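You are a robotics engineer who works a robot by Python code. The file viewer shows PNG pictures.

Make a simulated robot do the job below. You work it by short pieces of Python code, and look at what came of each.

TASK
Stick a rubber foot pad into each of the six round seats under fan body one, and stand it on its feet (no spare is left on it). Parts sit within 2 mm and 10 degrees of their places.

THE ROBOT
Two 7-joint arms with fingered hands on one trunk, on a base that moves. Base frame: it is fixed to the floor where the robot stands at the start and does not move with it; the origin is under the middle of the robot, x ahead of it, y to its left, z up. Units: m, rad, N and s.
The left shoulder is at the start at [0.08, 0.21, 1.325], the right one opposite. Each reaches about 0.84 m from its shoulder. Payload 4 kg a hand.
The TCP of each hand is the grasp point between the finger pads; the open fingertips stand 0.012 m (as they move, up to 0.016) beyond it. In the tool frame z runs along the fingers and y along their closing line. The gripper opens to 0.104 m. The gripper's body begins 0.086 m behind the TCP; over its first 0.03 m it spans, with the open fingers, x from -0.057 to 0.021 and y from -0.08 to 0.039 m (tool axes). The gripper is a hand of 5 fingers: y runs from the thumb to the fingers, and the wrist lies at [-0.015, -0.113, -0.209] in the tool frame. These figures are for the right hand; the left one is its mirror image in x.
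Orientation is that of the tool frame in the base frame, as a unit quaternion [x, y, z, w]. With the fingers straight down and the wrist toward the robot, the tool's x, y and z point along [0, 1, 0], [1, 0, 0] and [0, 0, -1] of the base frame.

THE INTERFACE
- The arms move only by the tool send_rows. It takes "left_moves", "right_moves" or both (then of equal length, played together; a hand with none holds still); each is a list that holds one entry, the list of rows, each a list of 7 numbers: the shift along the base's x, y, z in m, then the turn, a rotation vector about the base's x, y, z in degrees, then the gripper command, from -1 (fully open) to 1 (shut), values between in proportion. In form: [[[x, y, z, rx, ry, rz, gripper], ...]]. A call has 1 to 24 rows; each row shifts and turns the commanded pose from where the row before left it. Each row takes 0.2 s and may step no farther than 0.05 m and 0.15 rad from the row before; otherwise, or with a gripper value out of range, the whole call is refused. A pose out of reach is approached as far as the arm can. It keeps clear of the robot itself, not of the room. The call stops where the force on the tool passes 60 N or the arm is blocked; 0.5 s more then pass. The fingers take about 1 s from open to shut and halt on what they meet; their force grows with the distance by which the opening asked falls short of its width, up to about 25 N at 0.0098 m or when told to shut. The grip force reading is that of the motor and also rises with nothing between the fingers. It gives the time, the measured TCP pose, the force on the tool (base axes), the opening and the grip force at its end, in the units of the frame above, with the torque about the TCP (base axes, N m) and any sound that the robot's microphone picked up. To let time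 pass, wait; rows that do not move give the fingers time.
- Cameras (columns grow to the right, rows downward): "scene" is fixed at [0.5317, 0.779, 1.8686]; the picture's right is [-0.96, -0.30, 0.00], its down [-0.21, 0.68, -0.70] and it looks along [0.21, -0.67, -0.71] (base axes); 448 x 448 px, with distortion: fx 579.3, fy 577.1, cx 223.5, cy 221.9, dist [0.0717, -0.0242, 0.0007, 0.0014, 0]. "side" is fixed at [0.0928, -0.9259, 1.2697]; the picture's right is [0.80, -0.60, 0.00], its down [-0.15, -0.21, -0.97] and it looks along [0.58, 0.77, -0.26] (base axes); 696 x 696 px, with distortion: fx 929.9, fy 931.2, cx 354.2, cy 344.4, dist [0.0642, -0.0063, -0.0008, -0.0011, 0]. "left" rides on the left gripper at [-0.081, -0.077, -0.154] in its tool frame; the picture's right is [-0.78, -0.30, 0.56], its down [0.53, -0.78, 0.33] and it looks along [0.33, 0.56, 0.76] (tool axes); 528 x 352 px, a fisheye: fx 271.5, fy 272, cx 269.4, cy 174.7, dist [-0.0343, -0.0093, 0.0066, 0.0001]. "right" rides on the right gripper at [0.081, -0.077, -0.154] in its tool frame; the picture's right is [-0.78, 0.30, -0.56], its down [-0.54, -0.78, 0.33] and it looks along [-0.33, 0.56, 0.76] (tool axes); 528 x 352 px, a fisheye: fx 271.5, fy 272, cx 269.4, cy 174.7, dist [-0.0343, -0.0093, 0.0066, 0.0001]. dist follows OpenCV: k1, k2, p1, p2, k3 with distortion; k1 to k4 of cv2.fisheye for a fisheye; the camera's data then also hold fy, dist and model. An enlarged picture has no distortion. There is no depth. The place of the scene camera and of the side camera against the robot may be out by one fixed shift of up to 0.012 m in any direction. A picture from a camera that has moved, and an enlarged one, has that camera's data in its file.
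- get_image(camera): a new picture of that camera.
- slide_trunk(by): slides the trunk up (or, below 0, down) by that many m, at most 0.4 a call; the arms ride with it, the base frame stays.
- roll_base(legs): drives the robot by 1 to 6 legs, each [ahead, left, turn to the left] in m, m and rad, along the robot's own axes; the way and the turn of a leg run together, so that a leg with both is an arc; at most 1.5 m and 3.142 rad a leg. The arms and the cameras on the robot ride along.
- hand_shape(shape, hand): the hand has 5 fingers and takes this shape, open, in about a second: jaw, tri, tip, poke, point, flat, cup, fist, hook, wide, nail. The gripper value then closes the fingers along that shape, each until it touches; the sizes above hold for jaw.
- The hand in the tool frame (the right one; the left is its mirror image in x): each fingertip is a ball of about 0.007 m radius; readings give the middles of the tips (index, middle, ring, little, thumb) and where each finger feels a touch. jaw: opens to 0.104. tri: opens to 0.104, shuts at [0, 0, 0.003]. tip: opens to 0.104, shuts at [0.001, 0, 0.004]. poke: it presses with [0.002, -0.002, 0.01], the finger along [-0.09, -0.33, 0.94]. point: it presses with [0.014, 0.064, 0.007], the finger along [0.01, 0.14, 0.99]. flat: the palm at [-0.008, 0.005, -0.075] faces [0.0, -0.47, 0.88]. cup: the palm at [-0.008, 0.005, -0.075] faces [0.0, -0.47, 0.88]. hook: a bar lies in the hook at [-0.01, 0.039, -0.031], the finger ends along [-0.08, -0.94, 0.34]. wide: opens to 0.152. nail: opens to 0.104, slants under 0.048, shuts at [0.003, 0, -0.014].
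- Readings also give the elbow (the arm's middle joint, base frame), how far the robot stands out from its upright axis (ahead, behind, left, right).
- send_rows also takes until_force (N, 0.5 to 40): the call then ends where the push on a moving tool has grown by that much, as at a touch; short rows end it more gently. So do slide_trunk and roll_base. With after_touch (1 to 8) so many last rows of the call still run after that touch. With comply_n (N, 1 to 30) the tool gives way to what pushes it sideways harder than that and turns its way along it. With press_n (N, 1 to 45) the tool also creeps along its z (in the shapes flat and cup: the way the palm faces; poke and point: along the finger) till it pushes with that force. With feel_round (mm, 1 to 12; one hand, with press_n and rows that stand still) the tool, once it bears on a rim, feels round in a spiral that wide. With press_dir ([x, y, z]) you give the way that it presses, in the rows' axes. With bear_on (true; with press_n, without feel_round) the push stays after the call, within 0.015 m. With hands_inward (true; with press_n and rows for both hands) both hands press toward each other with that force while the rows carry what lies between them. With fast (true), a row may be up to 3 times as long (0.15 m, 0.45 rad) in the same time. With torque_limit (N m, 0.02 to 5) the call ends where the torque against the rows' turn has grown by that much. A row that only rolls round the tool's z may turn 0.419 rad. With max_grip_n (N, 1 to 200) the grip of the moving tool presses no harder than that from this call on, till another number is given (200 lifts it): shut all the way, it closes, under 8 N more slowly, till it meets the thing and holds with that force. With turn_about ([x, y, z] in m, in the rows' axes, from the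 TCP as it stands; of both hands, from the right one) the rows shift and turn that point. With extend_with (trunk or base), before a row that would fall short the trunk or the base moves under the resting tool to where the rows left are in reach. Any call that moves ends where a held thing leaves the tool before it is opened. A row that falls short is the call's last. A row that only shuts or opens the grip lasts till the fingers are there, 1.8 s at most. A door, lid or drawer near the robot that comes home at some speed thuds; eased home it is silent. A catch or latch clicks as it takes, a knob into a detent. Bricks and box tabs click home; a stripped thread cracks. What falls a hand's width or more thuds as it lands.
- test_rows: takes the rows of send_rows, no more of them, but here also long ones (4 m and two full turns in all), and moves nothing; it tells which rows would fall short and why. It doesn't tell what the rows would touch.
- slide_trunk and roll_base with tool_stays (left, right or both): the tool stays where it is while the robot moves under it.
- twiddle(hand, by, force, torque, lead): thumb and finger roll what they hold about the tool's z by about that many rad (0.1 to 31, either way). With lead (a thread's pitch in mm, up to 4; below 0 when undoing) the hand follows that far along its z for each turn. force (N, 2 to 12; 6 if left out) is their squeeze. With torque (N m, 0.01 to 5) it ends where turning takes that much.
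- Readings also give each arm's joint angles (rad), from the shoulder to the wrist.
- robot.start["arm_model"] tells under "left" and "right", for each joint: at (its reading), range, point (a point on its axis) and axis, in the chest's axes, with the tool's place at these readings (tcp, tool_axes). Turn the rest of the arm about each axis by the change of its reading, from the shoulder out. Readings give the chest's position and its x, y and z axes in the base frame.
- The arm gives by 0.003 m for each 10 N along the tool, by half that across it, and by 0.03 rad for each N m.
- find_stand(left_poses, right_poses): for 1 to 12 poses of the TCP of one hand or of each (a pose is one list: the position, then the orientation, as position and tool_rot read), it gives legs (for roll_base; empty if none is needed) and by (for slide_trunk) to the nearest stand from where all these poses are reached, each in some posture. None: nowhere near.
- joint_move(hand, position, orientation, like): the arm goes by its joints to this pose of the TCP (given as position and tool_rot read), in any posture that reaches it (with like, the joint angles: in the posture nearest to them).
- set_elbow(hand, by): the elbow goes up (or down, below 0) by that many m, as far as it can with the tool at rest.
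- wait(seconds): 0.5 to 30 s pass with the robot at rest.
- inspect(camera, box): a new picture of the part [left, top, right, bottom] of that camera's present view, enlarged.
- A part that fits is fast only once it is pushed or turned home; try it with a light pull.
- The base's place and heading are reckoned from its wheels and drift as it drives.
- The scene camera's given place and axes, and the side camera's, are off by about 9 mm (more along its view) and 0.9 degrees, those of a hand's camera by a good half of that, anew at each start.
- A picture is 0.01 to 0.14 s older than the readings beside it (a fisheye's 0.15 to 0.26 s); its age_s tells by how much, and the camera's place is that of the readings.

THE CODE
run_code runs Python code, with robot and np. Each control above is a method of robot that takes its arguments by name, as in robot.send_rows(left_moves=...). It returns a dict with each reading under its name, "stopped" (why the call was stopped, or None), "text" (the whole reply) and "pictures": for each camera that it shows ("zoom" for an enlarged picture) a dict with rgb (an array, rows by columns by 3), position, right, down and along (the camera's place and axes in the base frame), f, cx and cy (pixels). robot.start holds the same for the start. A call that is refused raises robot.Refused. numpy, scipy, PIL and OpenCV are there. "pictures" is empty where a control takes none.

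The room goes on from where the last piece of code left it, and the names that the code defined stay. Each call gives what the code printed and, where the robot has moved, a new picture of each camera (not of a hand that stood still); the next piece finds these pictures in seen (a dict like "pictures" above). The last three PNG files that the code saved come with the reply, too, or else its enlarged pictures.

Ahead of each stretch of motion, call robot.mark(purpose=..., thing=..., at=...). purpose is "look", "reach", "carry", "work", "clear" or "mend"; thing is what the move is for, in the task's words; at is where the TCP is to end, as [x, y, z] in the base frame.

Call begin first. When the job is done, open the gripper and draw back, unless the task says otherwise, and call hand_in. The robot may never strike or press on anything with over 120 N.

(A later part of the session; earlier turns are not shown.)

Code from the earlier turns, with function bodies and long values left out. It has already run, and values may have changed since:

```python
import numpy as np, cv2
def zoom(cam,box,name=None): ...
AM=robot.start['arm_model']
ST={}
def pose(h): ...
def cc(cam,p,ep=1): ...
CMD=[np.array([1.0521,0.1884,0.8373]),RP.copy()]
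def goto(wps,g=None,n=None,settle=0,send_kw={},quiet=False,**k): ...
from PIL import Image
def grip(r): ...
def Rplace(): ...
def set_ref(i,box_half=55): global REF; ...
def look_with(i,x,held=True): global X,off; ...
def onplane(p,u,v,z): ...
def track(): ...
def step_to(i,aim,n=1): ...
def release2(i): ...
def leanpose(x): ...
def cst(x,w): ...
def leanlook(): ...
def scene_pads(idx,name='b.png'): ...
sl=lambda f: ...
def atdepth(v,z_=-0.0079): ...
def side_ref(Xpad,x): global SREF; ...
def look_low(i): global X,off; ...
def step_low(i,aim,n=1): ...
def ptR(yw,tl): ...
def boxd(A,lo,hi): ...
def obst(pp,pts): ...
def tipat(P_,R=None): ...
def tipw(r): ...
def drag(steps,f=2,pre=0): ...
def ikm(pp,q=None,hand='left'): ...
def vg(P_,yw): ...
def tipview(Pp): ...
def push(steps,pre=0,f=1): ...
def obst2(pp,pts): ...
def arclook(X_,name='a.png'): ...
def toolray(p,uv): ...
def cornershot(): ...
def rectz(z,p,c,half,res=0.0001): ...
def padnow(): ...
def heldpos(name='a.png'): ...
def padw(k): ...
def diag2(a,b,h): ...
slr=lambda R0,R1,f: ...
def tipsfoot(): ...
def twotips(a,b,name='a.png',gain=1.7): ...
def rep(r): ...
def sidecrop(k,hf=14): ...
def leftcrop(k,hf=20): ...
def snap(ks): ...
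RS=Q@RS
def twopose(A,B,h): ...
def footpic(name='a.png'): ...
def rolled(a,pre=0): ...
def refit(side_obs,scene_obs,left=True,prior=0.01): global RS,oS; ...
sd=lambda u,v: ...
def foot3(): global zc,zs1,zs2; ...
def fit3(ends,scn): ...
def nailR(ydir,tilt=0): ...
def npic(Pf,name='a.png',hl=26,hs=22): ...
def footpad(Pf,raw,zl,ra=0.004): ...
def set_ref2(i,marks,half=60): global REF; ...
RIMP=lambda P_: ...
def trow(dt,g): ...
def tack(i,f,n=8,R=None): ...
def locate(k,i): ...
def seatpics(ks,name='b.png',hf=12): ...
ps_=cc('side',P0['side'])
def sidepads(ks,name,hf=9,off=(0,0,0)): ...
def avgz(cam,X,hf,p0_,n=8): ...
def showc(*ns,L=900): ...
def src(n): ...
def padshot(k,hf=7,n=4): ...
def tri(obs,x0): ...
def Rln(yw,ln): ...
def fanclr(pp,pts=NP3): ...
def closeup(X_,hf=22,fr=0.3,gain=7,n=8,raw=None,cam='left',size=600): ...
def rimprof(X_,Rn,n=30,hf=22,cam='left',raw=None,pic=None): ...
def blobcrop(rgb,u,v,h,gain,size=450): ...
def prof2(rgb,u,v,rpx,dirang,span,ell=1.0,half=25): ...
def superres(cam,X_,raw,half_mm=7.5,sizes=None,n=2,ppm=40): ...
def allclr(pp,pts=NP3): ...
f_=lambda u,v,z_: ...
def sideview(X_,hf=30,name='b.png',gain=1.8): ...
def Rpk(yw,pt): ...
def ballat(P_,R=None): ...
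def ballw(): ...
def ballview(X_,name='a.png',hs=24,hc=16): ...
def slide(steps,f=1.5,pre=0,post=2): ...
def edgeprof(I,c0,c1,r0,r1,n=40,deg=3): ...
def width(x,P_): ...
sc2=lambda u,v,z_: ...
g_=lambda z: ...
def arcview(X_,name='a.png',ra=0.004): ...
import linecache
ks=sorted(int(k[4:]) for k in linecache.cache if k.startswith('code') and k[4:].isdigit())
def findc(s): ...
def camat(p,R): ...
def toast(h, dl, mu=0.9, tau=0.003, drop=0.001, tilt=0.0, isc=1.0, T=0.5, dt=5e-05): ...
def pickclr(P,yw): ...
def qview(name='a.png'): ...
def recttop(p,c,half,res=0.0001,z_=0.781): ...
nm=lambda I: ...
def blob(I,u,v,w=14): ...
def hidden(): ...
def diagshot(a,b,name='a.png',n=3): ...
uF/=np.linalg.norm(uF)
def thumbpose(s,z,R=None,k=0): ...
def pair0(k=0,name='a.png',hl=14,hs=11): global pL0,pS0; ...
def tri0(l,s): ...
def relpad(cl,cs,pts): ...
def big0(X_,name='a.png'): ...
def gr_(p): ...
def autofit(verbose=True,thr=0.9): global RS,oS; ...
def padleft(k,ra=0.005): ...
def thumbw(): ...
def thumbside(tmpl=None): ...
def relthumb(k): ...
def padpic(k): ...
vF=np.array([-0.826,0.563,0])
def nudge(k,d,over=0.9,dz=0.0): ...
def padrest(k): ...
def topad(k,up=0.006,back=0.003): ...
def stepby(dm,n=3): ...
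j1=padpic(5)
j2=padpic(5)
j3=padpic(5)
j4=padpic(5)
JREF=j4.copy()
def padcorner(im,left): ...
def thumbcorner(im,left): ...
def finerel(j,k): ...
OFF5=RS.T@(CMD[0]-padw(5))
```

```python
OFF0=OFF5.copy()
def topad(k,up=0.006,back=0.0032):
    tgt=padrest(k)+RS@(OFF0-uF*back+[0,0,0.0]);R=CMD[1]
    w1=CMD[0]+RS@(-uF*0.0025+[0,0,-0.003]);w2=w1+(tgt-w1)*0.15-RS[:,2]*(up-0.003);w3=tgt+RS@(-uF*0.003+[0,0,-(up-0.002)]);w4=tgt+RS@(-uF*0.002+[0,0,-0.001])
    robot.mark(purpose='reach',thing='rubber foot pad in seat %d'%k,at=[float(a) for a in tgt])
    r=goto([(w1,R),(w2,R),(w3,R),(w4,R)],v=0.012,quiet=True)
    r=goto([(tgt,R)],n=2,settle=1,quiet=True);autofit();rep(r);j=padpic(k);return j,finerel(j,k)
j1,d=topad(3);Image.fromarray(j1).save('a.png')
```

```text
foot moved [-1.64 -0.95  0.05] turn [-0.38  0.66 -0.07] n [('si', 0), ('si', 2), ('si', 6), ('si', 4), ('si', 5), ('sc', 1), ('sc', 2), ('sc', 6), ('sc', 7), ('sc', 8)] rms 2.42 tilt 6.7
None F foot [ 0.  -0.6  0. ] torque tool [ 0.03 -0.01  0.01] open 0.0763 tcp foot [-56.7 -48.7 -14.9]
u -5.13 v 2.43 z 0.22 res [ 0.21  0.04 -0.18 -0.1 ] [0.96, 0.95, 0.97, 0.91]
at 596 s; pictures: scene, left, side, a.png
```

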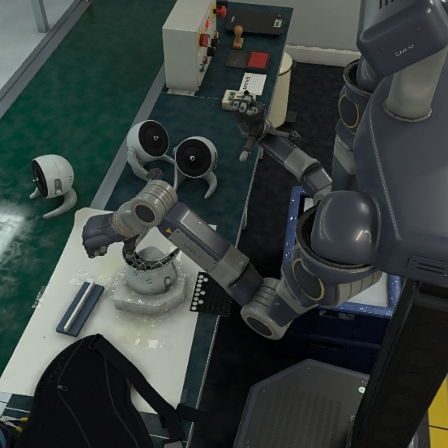

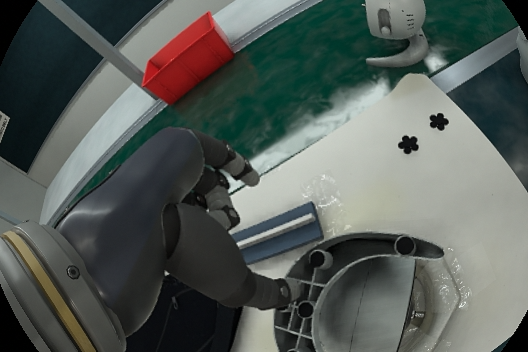

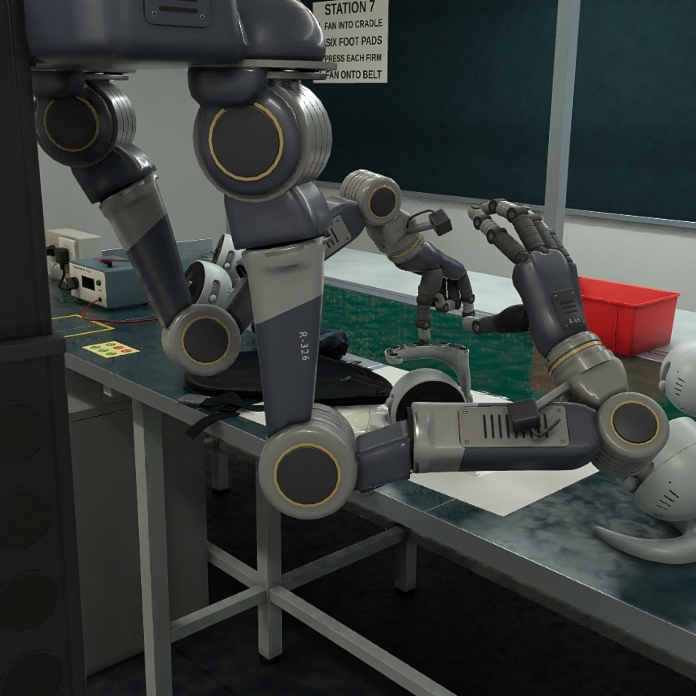

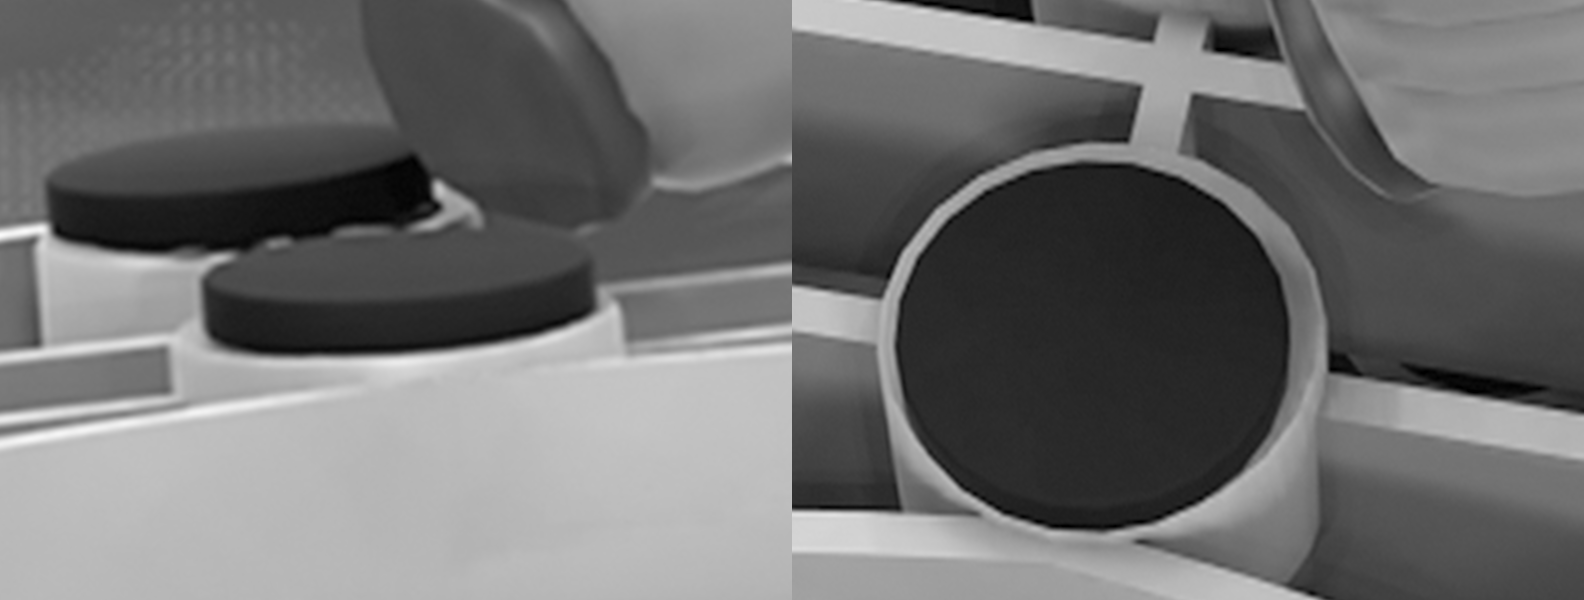

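```python
robot.mark(purpose='work',thing='rubber foot pad in seat 3 (try whether it is fast)',at=[float(a) for a in CMD[0]+RS@(-d+uF*0.6)*1e-3])
def closein(k,d,gap=1.6):
    stepby(-d-uF*gap+[0,0,-0.1],n=3);j=padpic(k);return j,finerel(j,k)
j2,d=closein(3,d);Image.fromarray(np.vstack([j1,j2])).save('a.png')
```

```text
foot moved [ 0.02 -0.01  0.  ] turn [0.   0.02 0.02] n [('si', 0), ('si', 6), ('si', 4), ('si', 5), ('sc', 1), ('sc', 2), ('sc', 6), ('sc', 7), ('sc', 8)] rms 0.45 tilt 6.8
None F foot [-0.2 -0.1 -0.2] torque tool [0.02 0.02 0.03] open 0.0763 tcp foot [-52.4 -47.1 -16.2]
lag [ 0.  -0.4  1.3]
u -0.58 v -0.31 z -0.41 res [-0.22 -0.04  0.2   0.1 ] [0.98, 0.97, 0.98, 0.97]
at 597 s; pictures: scene, left, side, a.png
```

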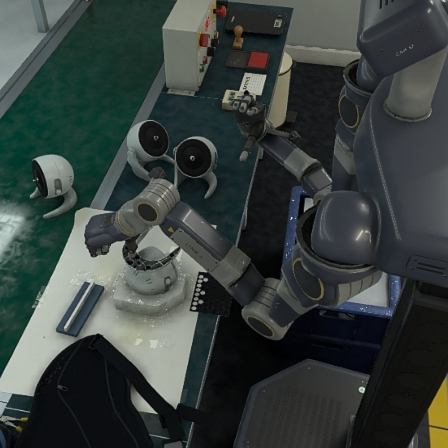

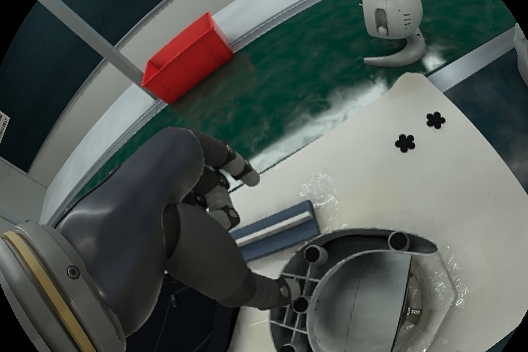

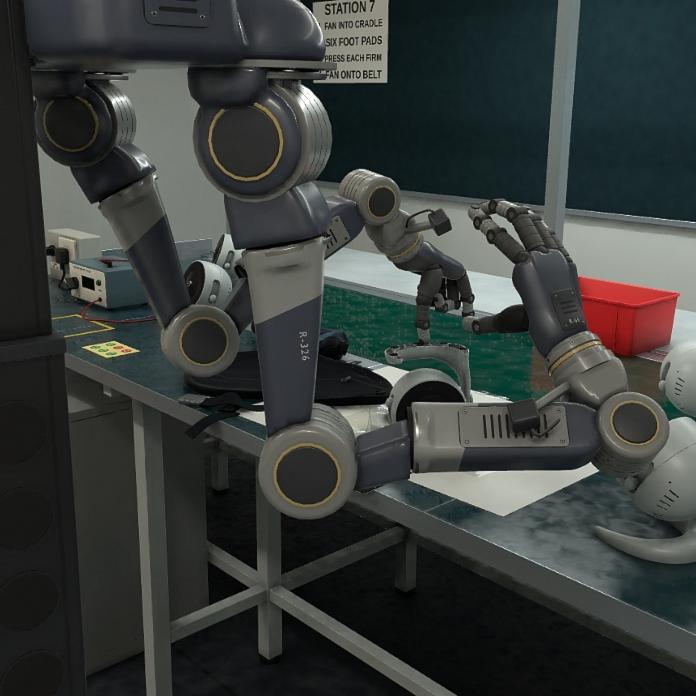

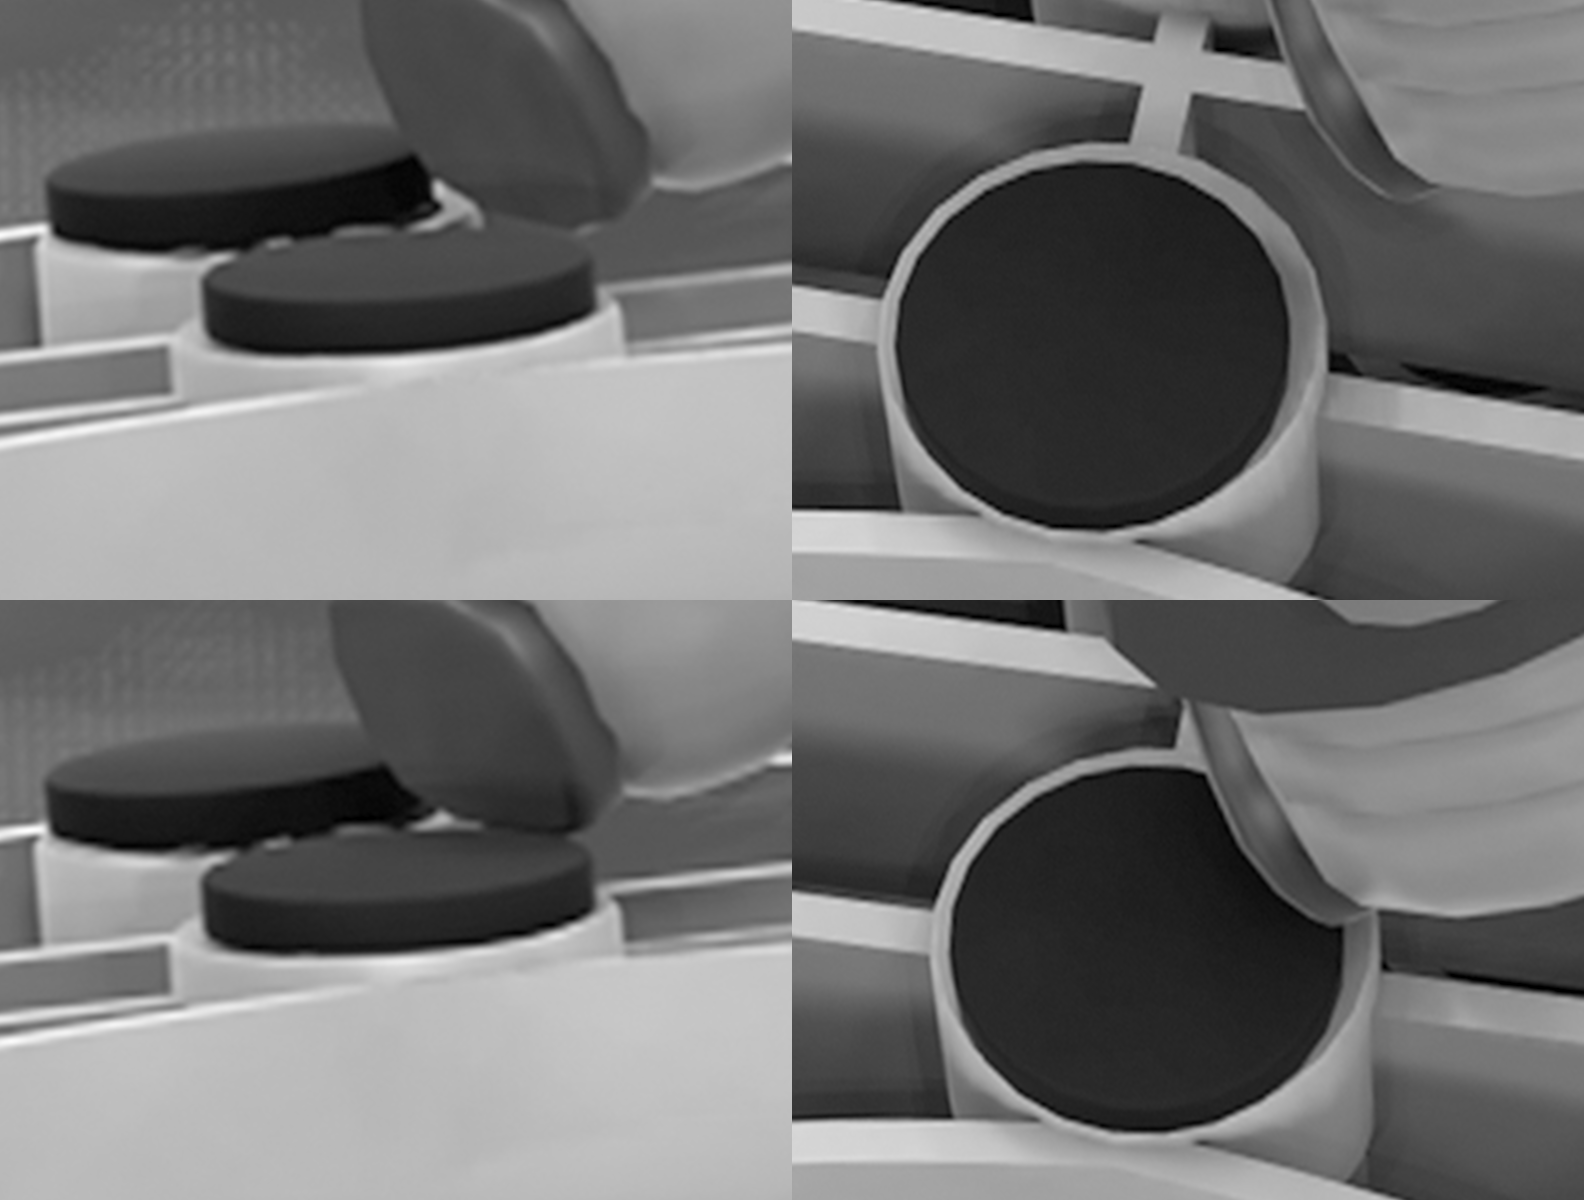

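```python
for j in(j1,j2):
    print([(padcorner(j[:,792:] if l else j[:,:792],l),thumbcorner(j[:,792:] if l else j[:,:792],l)) for l in(False,True)])
X_=padw(3);camL=cc('left',robot.get_image(camera='left')['pictures']['left'])['position']
for C in(ps_['position'],camL):
    d_=X_-C;d_/=np.linalg.norm(d_);e1=np.cross(d_,[0,0,1]);e1/=np.linalg.norm(e1);e2=np.cross(d_,e1);print(np.round(RS.T@e1,2),np.round(RS.T@e2,2))
Image.fromarray(np.vstack([JREF,j2])).save('a.png')
```

```text
[((array([ 5, -1]), np.float32(0.96489984)), (array([ 61, -32]), np.float32(0.9483312))), ((array([-92,  38]), np.float32(0.9746351)), (array([ 51, -90]), np.float32(0.9094648)))]
[((array([ 5, -2]), np.float32(0.97784555)), (array([ 34, -18]), np.float32(0.972167))), ((array([-38,  39]), np.float32(0.97630614)), (array([-22,  29]), np.float32(0.9696011)))]
[ 0.21 -0.97  0.07] [0.15 0.11 0.98]
[-0.17 -0.98  0.03] [ 0.86 -0.13  0.5 ]
at 597 s; pictures: a.png
```

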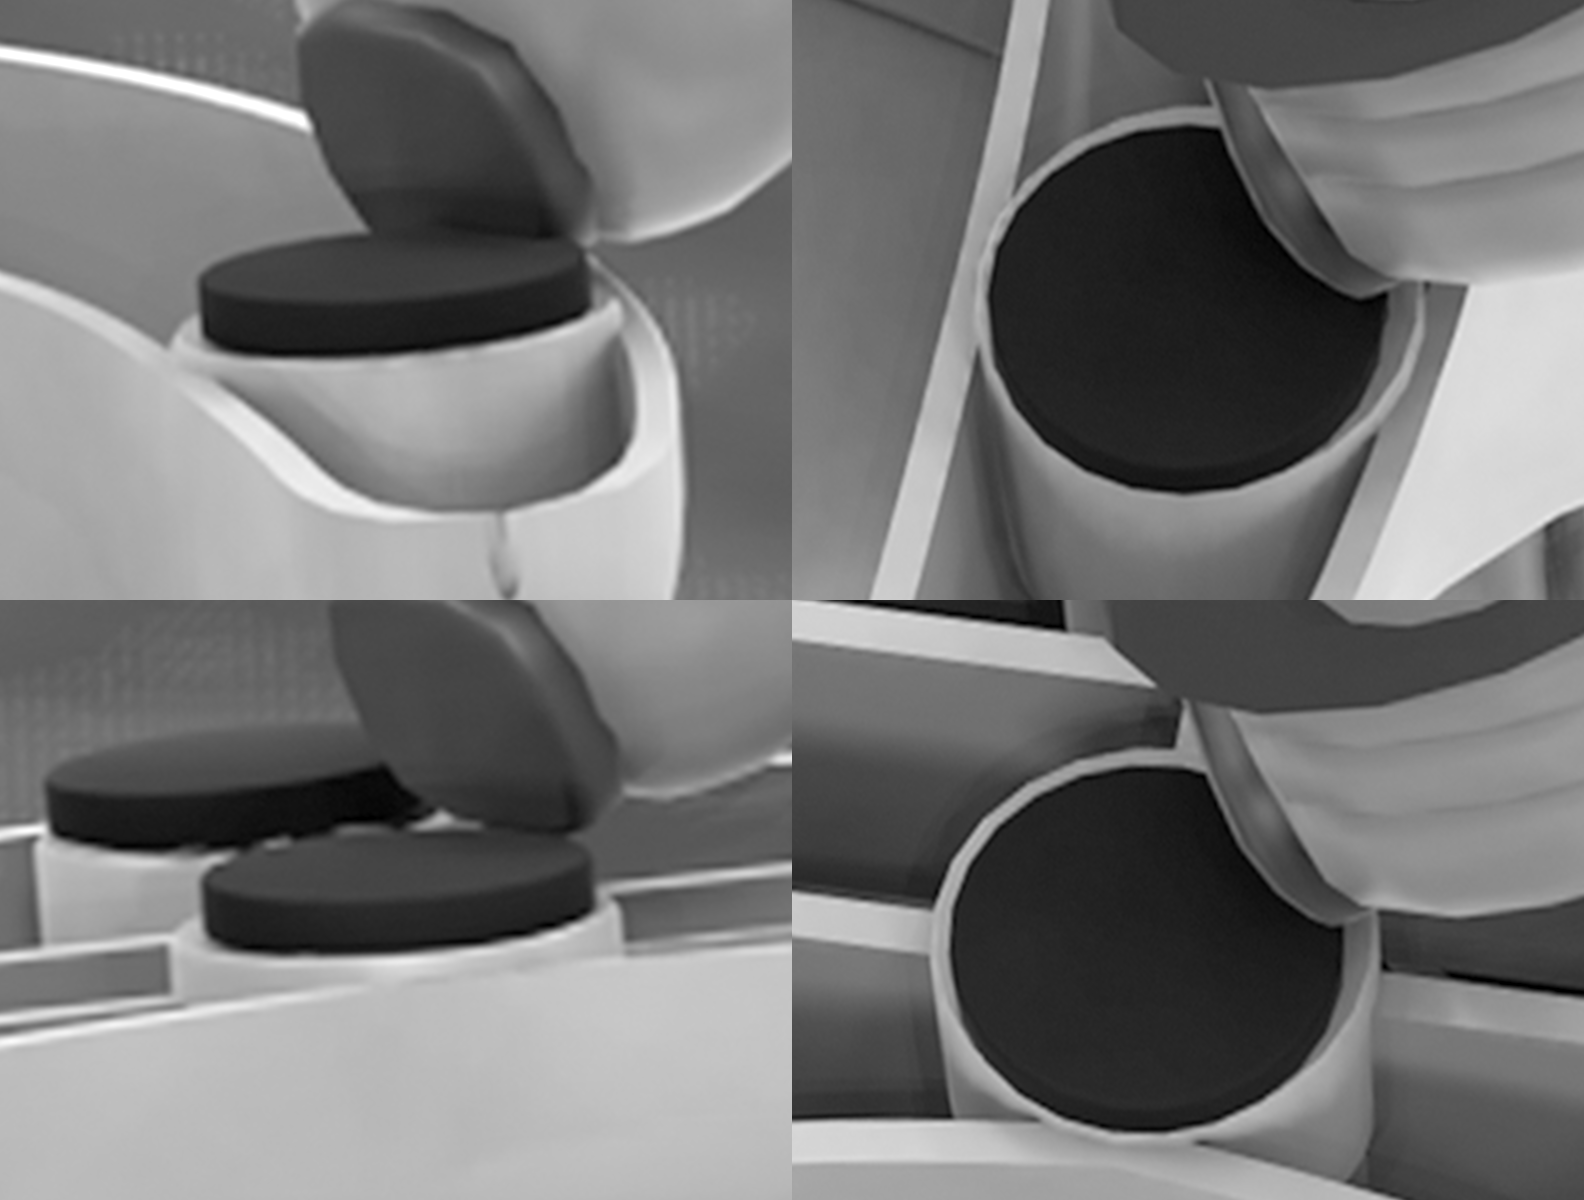

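```python
r=goto([(CMD[0]+RS@(uF*0.1+[0,0,0.7])*1e-3,CMD[1]),(CMD[0]+RS@(uF*0.9+[0,0,0.8])*1e-3,CMD[1])],n=3,settle=1,quiet=True);autofit();rep(r)
j3=padpic(3);d=finerel(j3,3);Image.fromarray(np.vstack([j2,j3])).save('a.png')
```

```text
foot moved [ 0.74  1.22 -0.06] turn [ 0.53 -0.31  0.05] n [('si', 0), ('si', 6), ('si', 8), ('si', 4), ('si', 5), ('sc', 1), ('sc', 2), ('sc', 6), ('sc', 7), ('sc', 8)] rms 0.35 tilt 6.8
None F foot [ 0.3 -0.4 -0.5] torque tool [ 0.03 -0.01 -0.02] open 0.0763 tcp foot [-53.8 -46.  -14.3]
  touch foot [-23.4  -3.6  -1.8]
u -0.26 v 0.16 z 0.53 res [-0.34 -0.06  0.31  0.15] [0.98, 0.98, 0.97, 0.98]
at 598 s; pictures: scene, side, a.png
```

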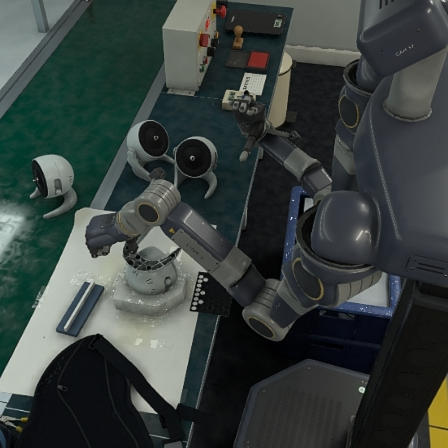

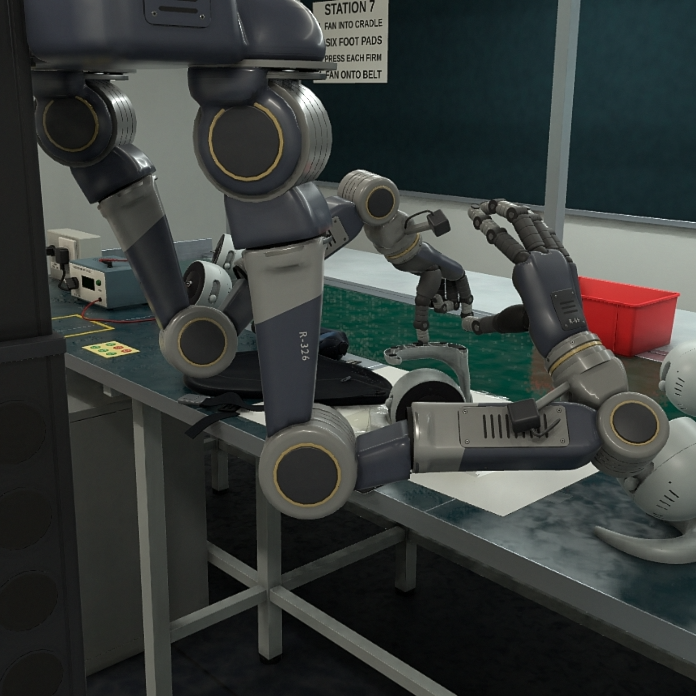

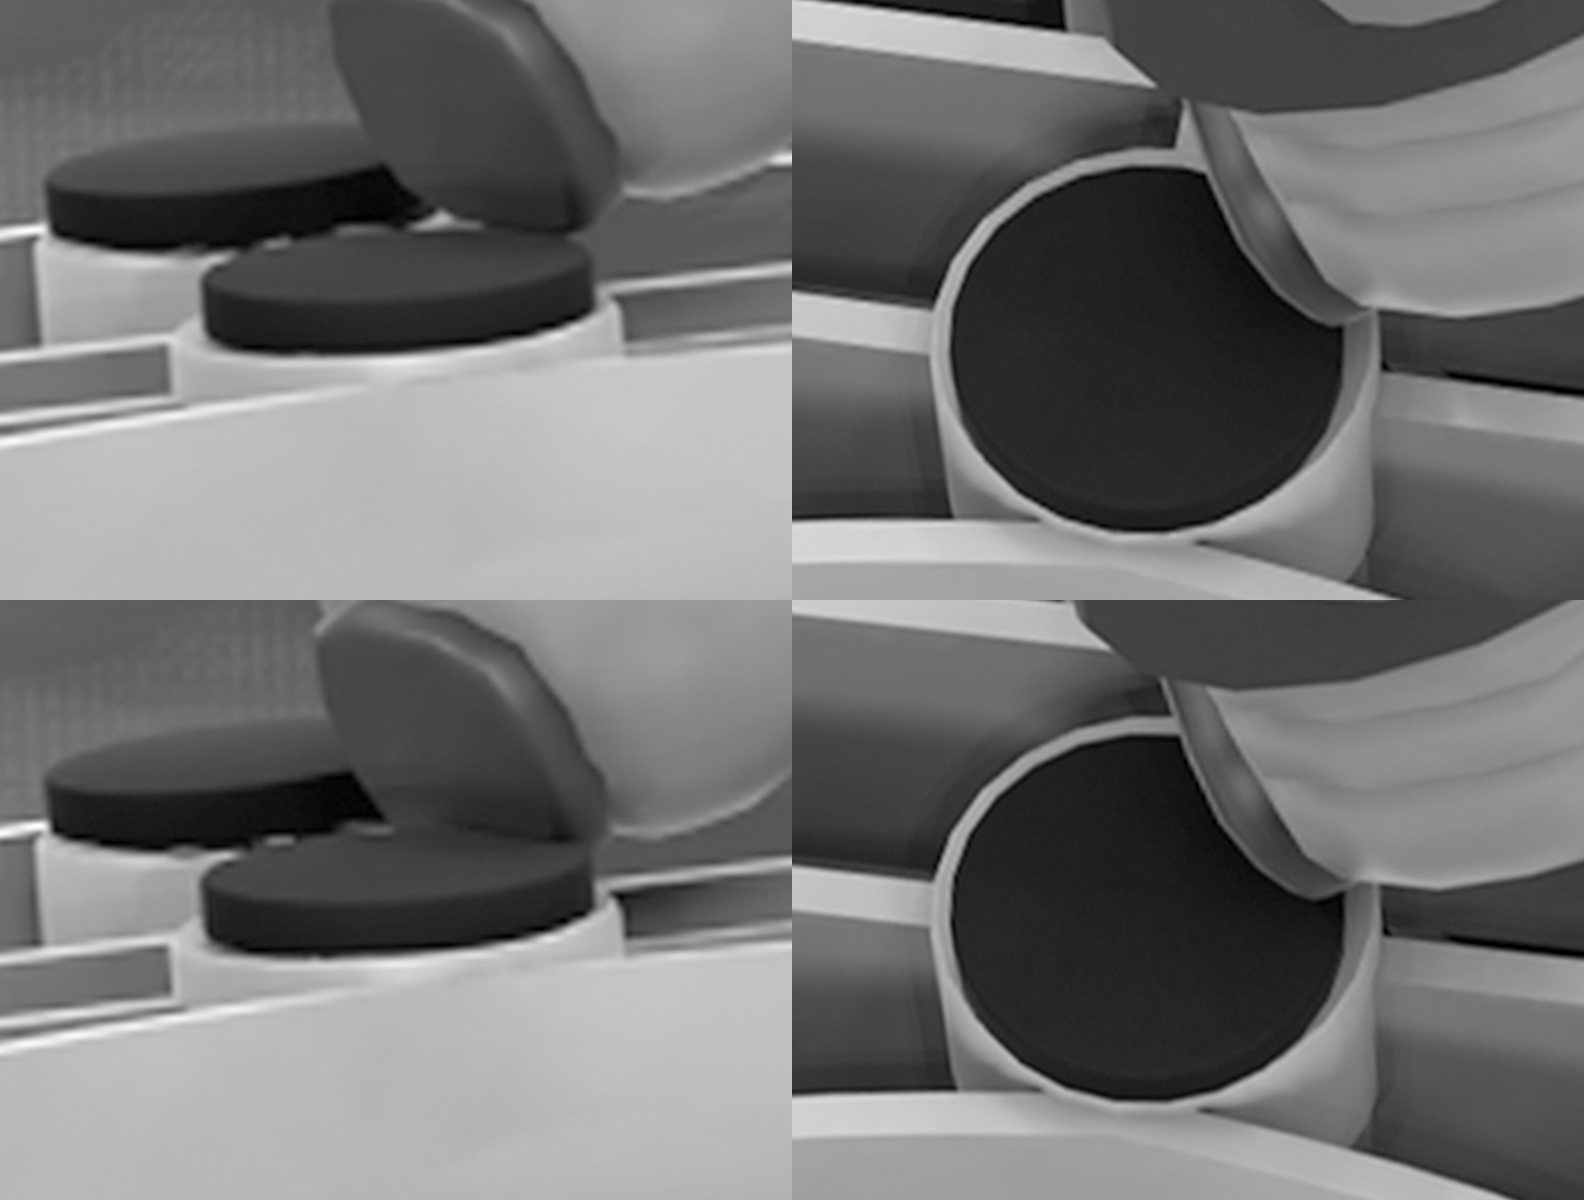

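```python
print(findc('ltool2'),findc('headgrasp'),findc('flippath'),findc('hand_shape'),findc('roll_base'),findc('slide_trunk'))
print(len(ks),ks[:5],ks[-3:])
allk=sorted(int(k[4:]) for k in linecache.cache if k.startswith('code') and k[4:].isdigit());print(allk[:3],allk[-3:],len(allk))
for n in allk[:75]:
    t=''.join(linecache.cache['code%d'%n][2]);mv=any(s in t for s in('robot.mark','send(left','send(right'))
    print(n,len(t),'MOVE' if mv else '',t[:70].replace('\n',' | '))
```

```text
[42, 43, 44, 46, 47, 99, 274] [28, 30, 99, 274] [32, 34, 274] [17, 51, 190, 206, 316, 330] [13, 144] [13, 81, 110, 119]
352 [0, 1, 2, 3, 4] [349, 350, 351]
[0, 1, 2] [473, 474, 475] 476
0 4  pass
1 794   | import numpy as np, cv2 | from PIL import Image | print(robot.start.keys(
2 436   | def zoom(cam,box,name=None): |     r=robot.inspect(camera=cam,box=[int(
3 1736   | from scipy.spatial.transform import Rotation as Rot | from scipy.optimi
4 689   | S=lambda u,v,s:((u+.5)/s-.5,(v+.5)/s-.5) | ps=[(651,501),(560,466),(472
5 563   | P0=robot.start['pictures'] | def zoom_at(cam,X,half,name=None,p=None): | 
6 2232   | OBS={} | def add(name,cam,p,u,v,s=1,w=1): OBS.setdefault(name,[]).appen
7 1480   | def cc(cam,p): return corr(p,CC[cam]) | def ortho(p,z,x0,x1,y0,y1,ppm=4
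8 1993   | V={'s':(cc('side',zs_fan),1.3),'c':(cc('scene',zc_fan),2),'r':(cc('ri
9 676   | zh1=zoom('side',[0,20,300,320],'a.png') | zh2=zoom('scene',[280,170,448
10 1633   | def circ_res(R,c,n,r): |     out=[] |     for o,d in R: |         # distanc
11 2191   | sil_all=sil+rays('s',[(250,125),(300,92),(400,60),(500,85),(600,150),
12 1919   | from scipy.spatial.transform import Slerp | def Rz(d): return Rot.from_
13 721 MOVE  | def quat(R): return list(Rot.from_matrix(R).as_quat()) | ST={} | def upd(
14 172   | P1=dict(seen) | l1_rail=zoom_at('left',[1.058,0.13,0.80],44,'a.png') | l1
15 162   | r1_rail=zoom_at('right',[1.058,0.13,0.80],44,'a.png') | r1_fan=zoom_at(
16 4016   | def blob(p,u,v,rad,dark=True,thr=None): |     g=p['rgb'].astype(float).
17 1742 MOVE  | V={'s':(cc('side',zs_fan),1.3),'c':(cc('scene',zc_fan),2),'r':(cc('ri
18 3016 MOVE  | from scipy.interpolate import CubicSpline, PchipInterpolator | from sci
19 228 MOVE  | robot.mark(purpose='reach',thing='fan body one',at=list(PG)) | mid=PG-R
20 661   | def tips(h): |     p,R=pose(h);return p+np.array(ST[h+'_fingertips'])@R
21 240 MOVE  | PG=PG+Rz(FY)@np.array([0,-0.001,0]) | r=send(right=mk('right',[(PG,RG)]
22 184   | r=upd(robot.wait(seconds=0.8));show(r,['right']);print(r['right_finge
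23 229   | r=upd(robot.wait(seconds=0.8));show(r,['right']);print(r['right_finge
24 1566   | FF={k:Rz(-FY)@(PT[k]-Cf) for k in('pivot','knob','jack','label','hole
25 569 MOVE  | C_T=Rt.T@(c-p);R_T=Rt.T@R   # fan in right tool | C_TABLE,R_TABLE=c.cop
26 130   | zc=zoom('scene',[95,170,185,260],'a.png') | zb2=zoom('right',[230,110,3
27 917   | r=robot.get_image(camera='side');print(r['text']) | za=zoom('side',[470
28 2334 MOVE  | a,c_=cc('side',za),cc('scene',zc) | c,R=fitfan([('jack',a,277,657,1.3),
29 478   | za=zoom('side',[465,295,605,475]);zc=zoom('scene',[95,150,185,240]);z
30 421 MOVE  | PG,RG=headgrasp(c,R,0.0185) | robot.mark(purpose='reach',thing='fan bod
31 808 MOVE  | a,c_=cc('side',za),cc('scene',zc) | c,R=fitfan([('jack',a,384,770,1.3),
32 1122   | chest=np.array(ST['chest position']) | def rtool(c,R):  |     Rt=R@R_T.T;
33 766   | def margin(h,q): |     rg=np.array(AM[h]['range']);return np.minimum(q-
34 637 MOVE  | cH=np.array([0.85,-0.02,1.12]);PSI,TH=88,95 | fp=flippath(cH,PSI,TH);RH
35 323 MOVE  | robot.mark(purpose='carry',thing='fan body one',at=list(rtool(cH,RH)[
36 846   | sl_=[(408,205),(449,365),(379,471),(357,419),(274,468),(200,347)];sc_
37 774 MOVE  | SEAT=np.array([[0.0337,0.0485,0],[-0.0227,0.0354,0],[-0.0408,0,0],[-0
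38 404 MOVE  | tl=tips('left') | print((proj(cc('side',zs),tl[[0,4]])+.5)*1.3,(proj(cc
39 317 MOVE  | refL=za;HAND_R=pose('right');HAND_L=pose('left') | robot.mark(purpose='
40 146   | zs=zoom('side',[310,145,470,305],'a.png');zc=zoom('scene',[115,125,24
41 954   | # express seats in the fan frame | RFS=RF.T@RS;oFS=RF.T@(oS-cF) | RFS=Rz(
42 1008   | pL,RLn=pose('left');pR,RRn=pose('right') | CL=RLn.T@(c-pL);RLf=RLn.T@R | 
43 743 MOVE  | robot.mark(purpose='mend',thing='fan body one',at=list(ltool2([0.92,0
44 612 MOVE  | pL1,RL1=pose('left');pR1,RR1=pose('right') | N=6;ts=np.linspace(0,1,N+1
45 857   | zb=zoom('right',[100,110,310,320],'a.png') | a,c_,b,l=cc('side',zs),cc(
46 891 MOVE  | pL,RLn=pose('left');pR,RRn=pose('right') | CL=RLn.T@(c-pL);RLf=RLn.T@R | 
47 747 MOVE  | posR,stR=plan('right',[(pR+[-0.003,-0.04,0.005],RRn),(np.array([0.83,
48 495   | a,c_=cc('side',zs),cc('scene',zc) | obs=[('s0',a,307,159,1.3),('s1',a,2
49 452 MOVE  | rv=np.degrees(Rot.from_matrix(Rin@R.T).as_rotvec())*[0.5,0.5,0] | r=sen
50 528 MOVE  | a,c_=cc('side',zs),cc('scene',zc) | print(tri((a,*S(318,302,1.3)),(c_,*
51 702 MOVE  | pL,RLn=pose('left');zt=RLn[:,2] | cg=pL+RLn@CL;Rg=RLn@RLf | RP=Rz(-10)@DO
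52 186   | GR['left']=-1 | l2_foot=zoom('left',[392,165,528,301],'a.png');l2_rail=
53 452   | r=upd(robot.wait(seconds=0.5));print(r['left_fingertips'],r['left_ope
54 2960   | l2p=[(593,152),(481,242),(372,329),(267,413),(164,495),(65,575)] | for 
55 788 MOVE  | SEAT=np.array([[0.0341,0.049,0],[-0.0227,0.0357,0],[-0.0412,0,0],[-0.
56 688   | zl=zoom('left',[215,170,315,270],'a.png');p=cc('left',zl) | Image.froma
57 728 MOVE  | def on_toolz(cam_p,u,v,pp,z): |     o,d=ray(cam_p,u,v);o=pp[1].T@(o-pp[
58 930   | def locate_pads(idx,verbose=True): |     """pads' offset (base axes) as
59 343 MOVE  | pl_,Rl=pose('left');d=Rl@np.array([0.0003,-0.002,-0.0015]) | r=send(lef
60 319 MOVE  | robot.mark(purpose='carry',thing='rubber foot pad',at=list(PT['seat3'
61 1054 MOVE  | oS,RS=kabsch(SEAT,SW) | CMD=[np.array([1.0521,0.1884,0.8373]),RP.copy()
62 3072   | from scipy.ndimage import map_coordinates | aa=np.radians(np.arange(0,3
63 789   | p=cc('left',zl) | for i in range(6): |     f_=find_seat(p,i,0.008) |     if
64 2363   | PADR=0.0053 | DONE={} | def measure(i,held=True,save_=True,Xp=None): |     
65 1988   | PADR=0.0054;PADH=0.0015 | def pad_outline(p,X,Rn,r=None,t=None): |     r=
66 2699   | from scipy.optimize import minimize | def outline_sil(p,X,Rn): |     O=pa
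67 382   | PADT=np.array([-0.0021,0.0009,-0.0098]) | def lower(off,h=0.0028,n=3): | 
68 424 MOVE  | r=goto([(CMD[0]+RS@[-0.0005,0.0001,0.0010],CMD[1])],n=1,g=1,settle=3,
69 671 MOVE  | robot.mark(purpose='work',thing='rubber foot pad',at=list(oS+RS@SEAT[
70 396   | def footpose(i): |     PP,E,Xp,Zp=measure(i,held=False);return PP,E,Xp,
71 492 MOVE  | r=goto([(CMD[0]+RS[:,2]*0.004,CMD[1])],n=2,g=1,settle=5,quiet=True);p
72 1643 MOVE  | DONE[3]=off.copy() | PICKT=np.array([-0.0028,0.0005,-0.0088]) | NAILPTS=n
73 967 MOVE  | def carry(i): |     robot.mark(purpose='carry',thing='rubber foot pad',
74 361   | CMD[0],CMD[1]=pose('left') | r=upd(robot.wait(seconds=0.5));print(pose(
at 598 s; pictures: none, as the robot has not moved
```

```python
for h in('left','right'): print(h,np.round(AM[h]['range'],2).tolist(),np.round(ST[h+'_joint angles'],2))
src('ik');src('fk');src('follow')
print(ST['right_fingertips'],ST['right_opening'],pose('right'),ST['trunk travel left (down, up)'],ST['stands out'])
zR=zoom('side',[450,185,610,345]);Image.fromarray(cv2.resize(np.clip(zR['rgb']*1.7,0,255).astype(np.uint8),(1000,1000),interpolation=cv2.INTER_CUBIC)).save('a.png')
zF=zoom('side',[372,320,492,440]);Image.fromarray(cv2.resize(np.clip(zF['rgb']*1.5,0,255).astype(np.uint8),(1200,1200),interpolation=cv2.INTER_CUBIC)).save('b.png')
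zG=zoom('left',[268,200,448,352]);Image.fromarray(cv2.resize(np.clip(zG['rgb']*1.9,0,255).astype(np.uint8),None,fx=2,fy=2,interpolation=cv2.INTER_CUBIC)).save('c.png')
```

```text
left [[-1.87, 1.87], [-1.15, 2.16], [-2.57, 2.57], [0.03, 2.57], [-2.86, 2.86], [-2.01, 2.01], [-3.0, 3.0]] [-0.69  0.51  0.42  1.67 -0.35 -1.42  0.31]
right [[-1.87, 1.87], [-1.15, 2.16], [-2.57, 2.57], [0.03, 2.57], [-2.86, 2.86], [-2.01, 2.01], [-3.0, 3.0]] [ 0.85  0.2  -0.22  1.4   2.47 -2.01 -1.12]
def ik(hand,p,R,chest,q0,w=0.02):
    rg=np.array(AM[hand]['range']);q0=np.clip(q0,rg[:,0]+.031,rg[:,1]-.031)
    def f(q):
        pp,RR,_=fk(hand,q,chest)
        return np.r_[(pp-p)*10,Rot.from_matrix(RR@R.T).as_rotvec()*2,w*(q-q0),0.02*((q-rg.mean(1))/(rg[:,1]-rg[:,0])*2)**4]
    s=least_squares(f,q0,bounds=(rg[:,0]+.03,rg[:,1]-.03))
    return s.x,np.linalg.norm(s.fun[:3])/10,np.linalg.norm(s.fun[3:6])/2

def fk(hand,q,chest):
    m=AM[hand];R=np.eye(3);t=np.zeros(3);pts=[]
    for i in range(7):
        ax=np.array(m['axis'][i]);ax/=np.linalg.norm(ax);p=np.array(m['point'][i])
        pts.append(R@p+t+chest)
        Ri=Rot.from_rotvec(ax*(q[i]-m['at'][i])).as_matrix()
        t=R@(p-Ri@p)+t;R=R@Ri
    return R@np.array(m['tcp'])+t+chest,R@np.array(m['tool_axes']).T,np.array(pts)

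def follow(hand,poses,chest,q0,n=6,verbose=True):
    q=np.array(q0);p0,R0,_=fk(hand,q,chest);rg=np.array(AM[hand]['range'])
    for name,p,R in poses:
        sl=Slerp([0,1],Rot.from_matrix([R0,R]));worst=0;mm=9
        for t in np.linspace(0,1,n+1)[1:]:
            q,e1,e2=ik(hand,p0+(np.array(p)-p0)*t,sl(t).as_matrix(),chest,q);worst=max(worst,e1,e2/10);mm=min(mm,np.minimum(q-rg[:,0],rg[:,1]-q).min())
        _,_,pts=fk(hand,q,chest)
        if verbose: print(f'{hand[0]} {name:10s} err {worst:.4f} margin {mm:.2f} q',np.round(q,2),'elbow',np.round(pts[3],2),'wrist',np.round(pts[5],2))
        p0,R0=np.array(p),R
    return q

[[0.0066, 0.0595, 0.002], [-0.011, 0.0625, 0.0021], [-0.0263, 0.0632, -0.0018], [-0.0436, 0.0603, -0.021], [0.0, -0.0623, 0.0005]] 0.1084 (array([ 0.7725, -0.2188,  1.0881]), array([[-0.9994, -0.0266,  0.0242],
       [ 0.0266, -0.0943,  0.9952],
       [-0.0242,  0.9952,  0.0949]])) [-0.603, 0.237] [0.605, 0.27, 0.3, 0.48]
at 598 s; pictures: a.png, b.png, c.png
```

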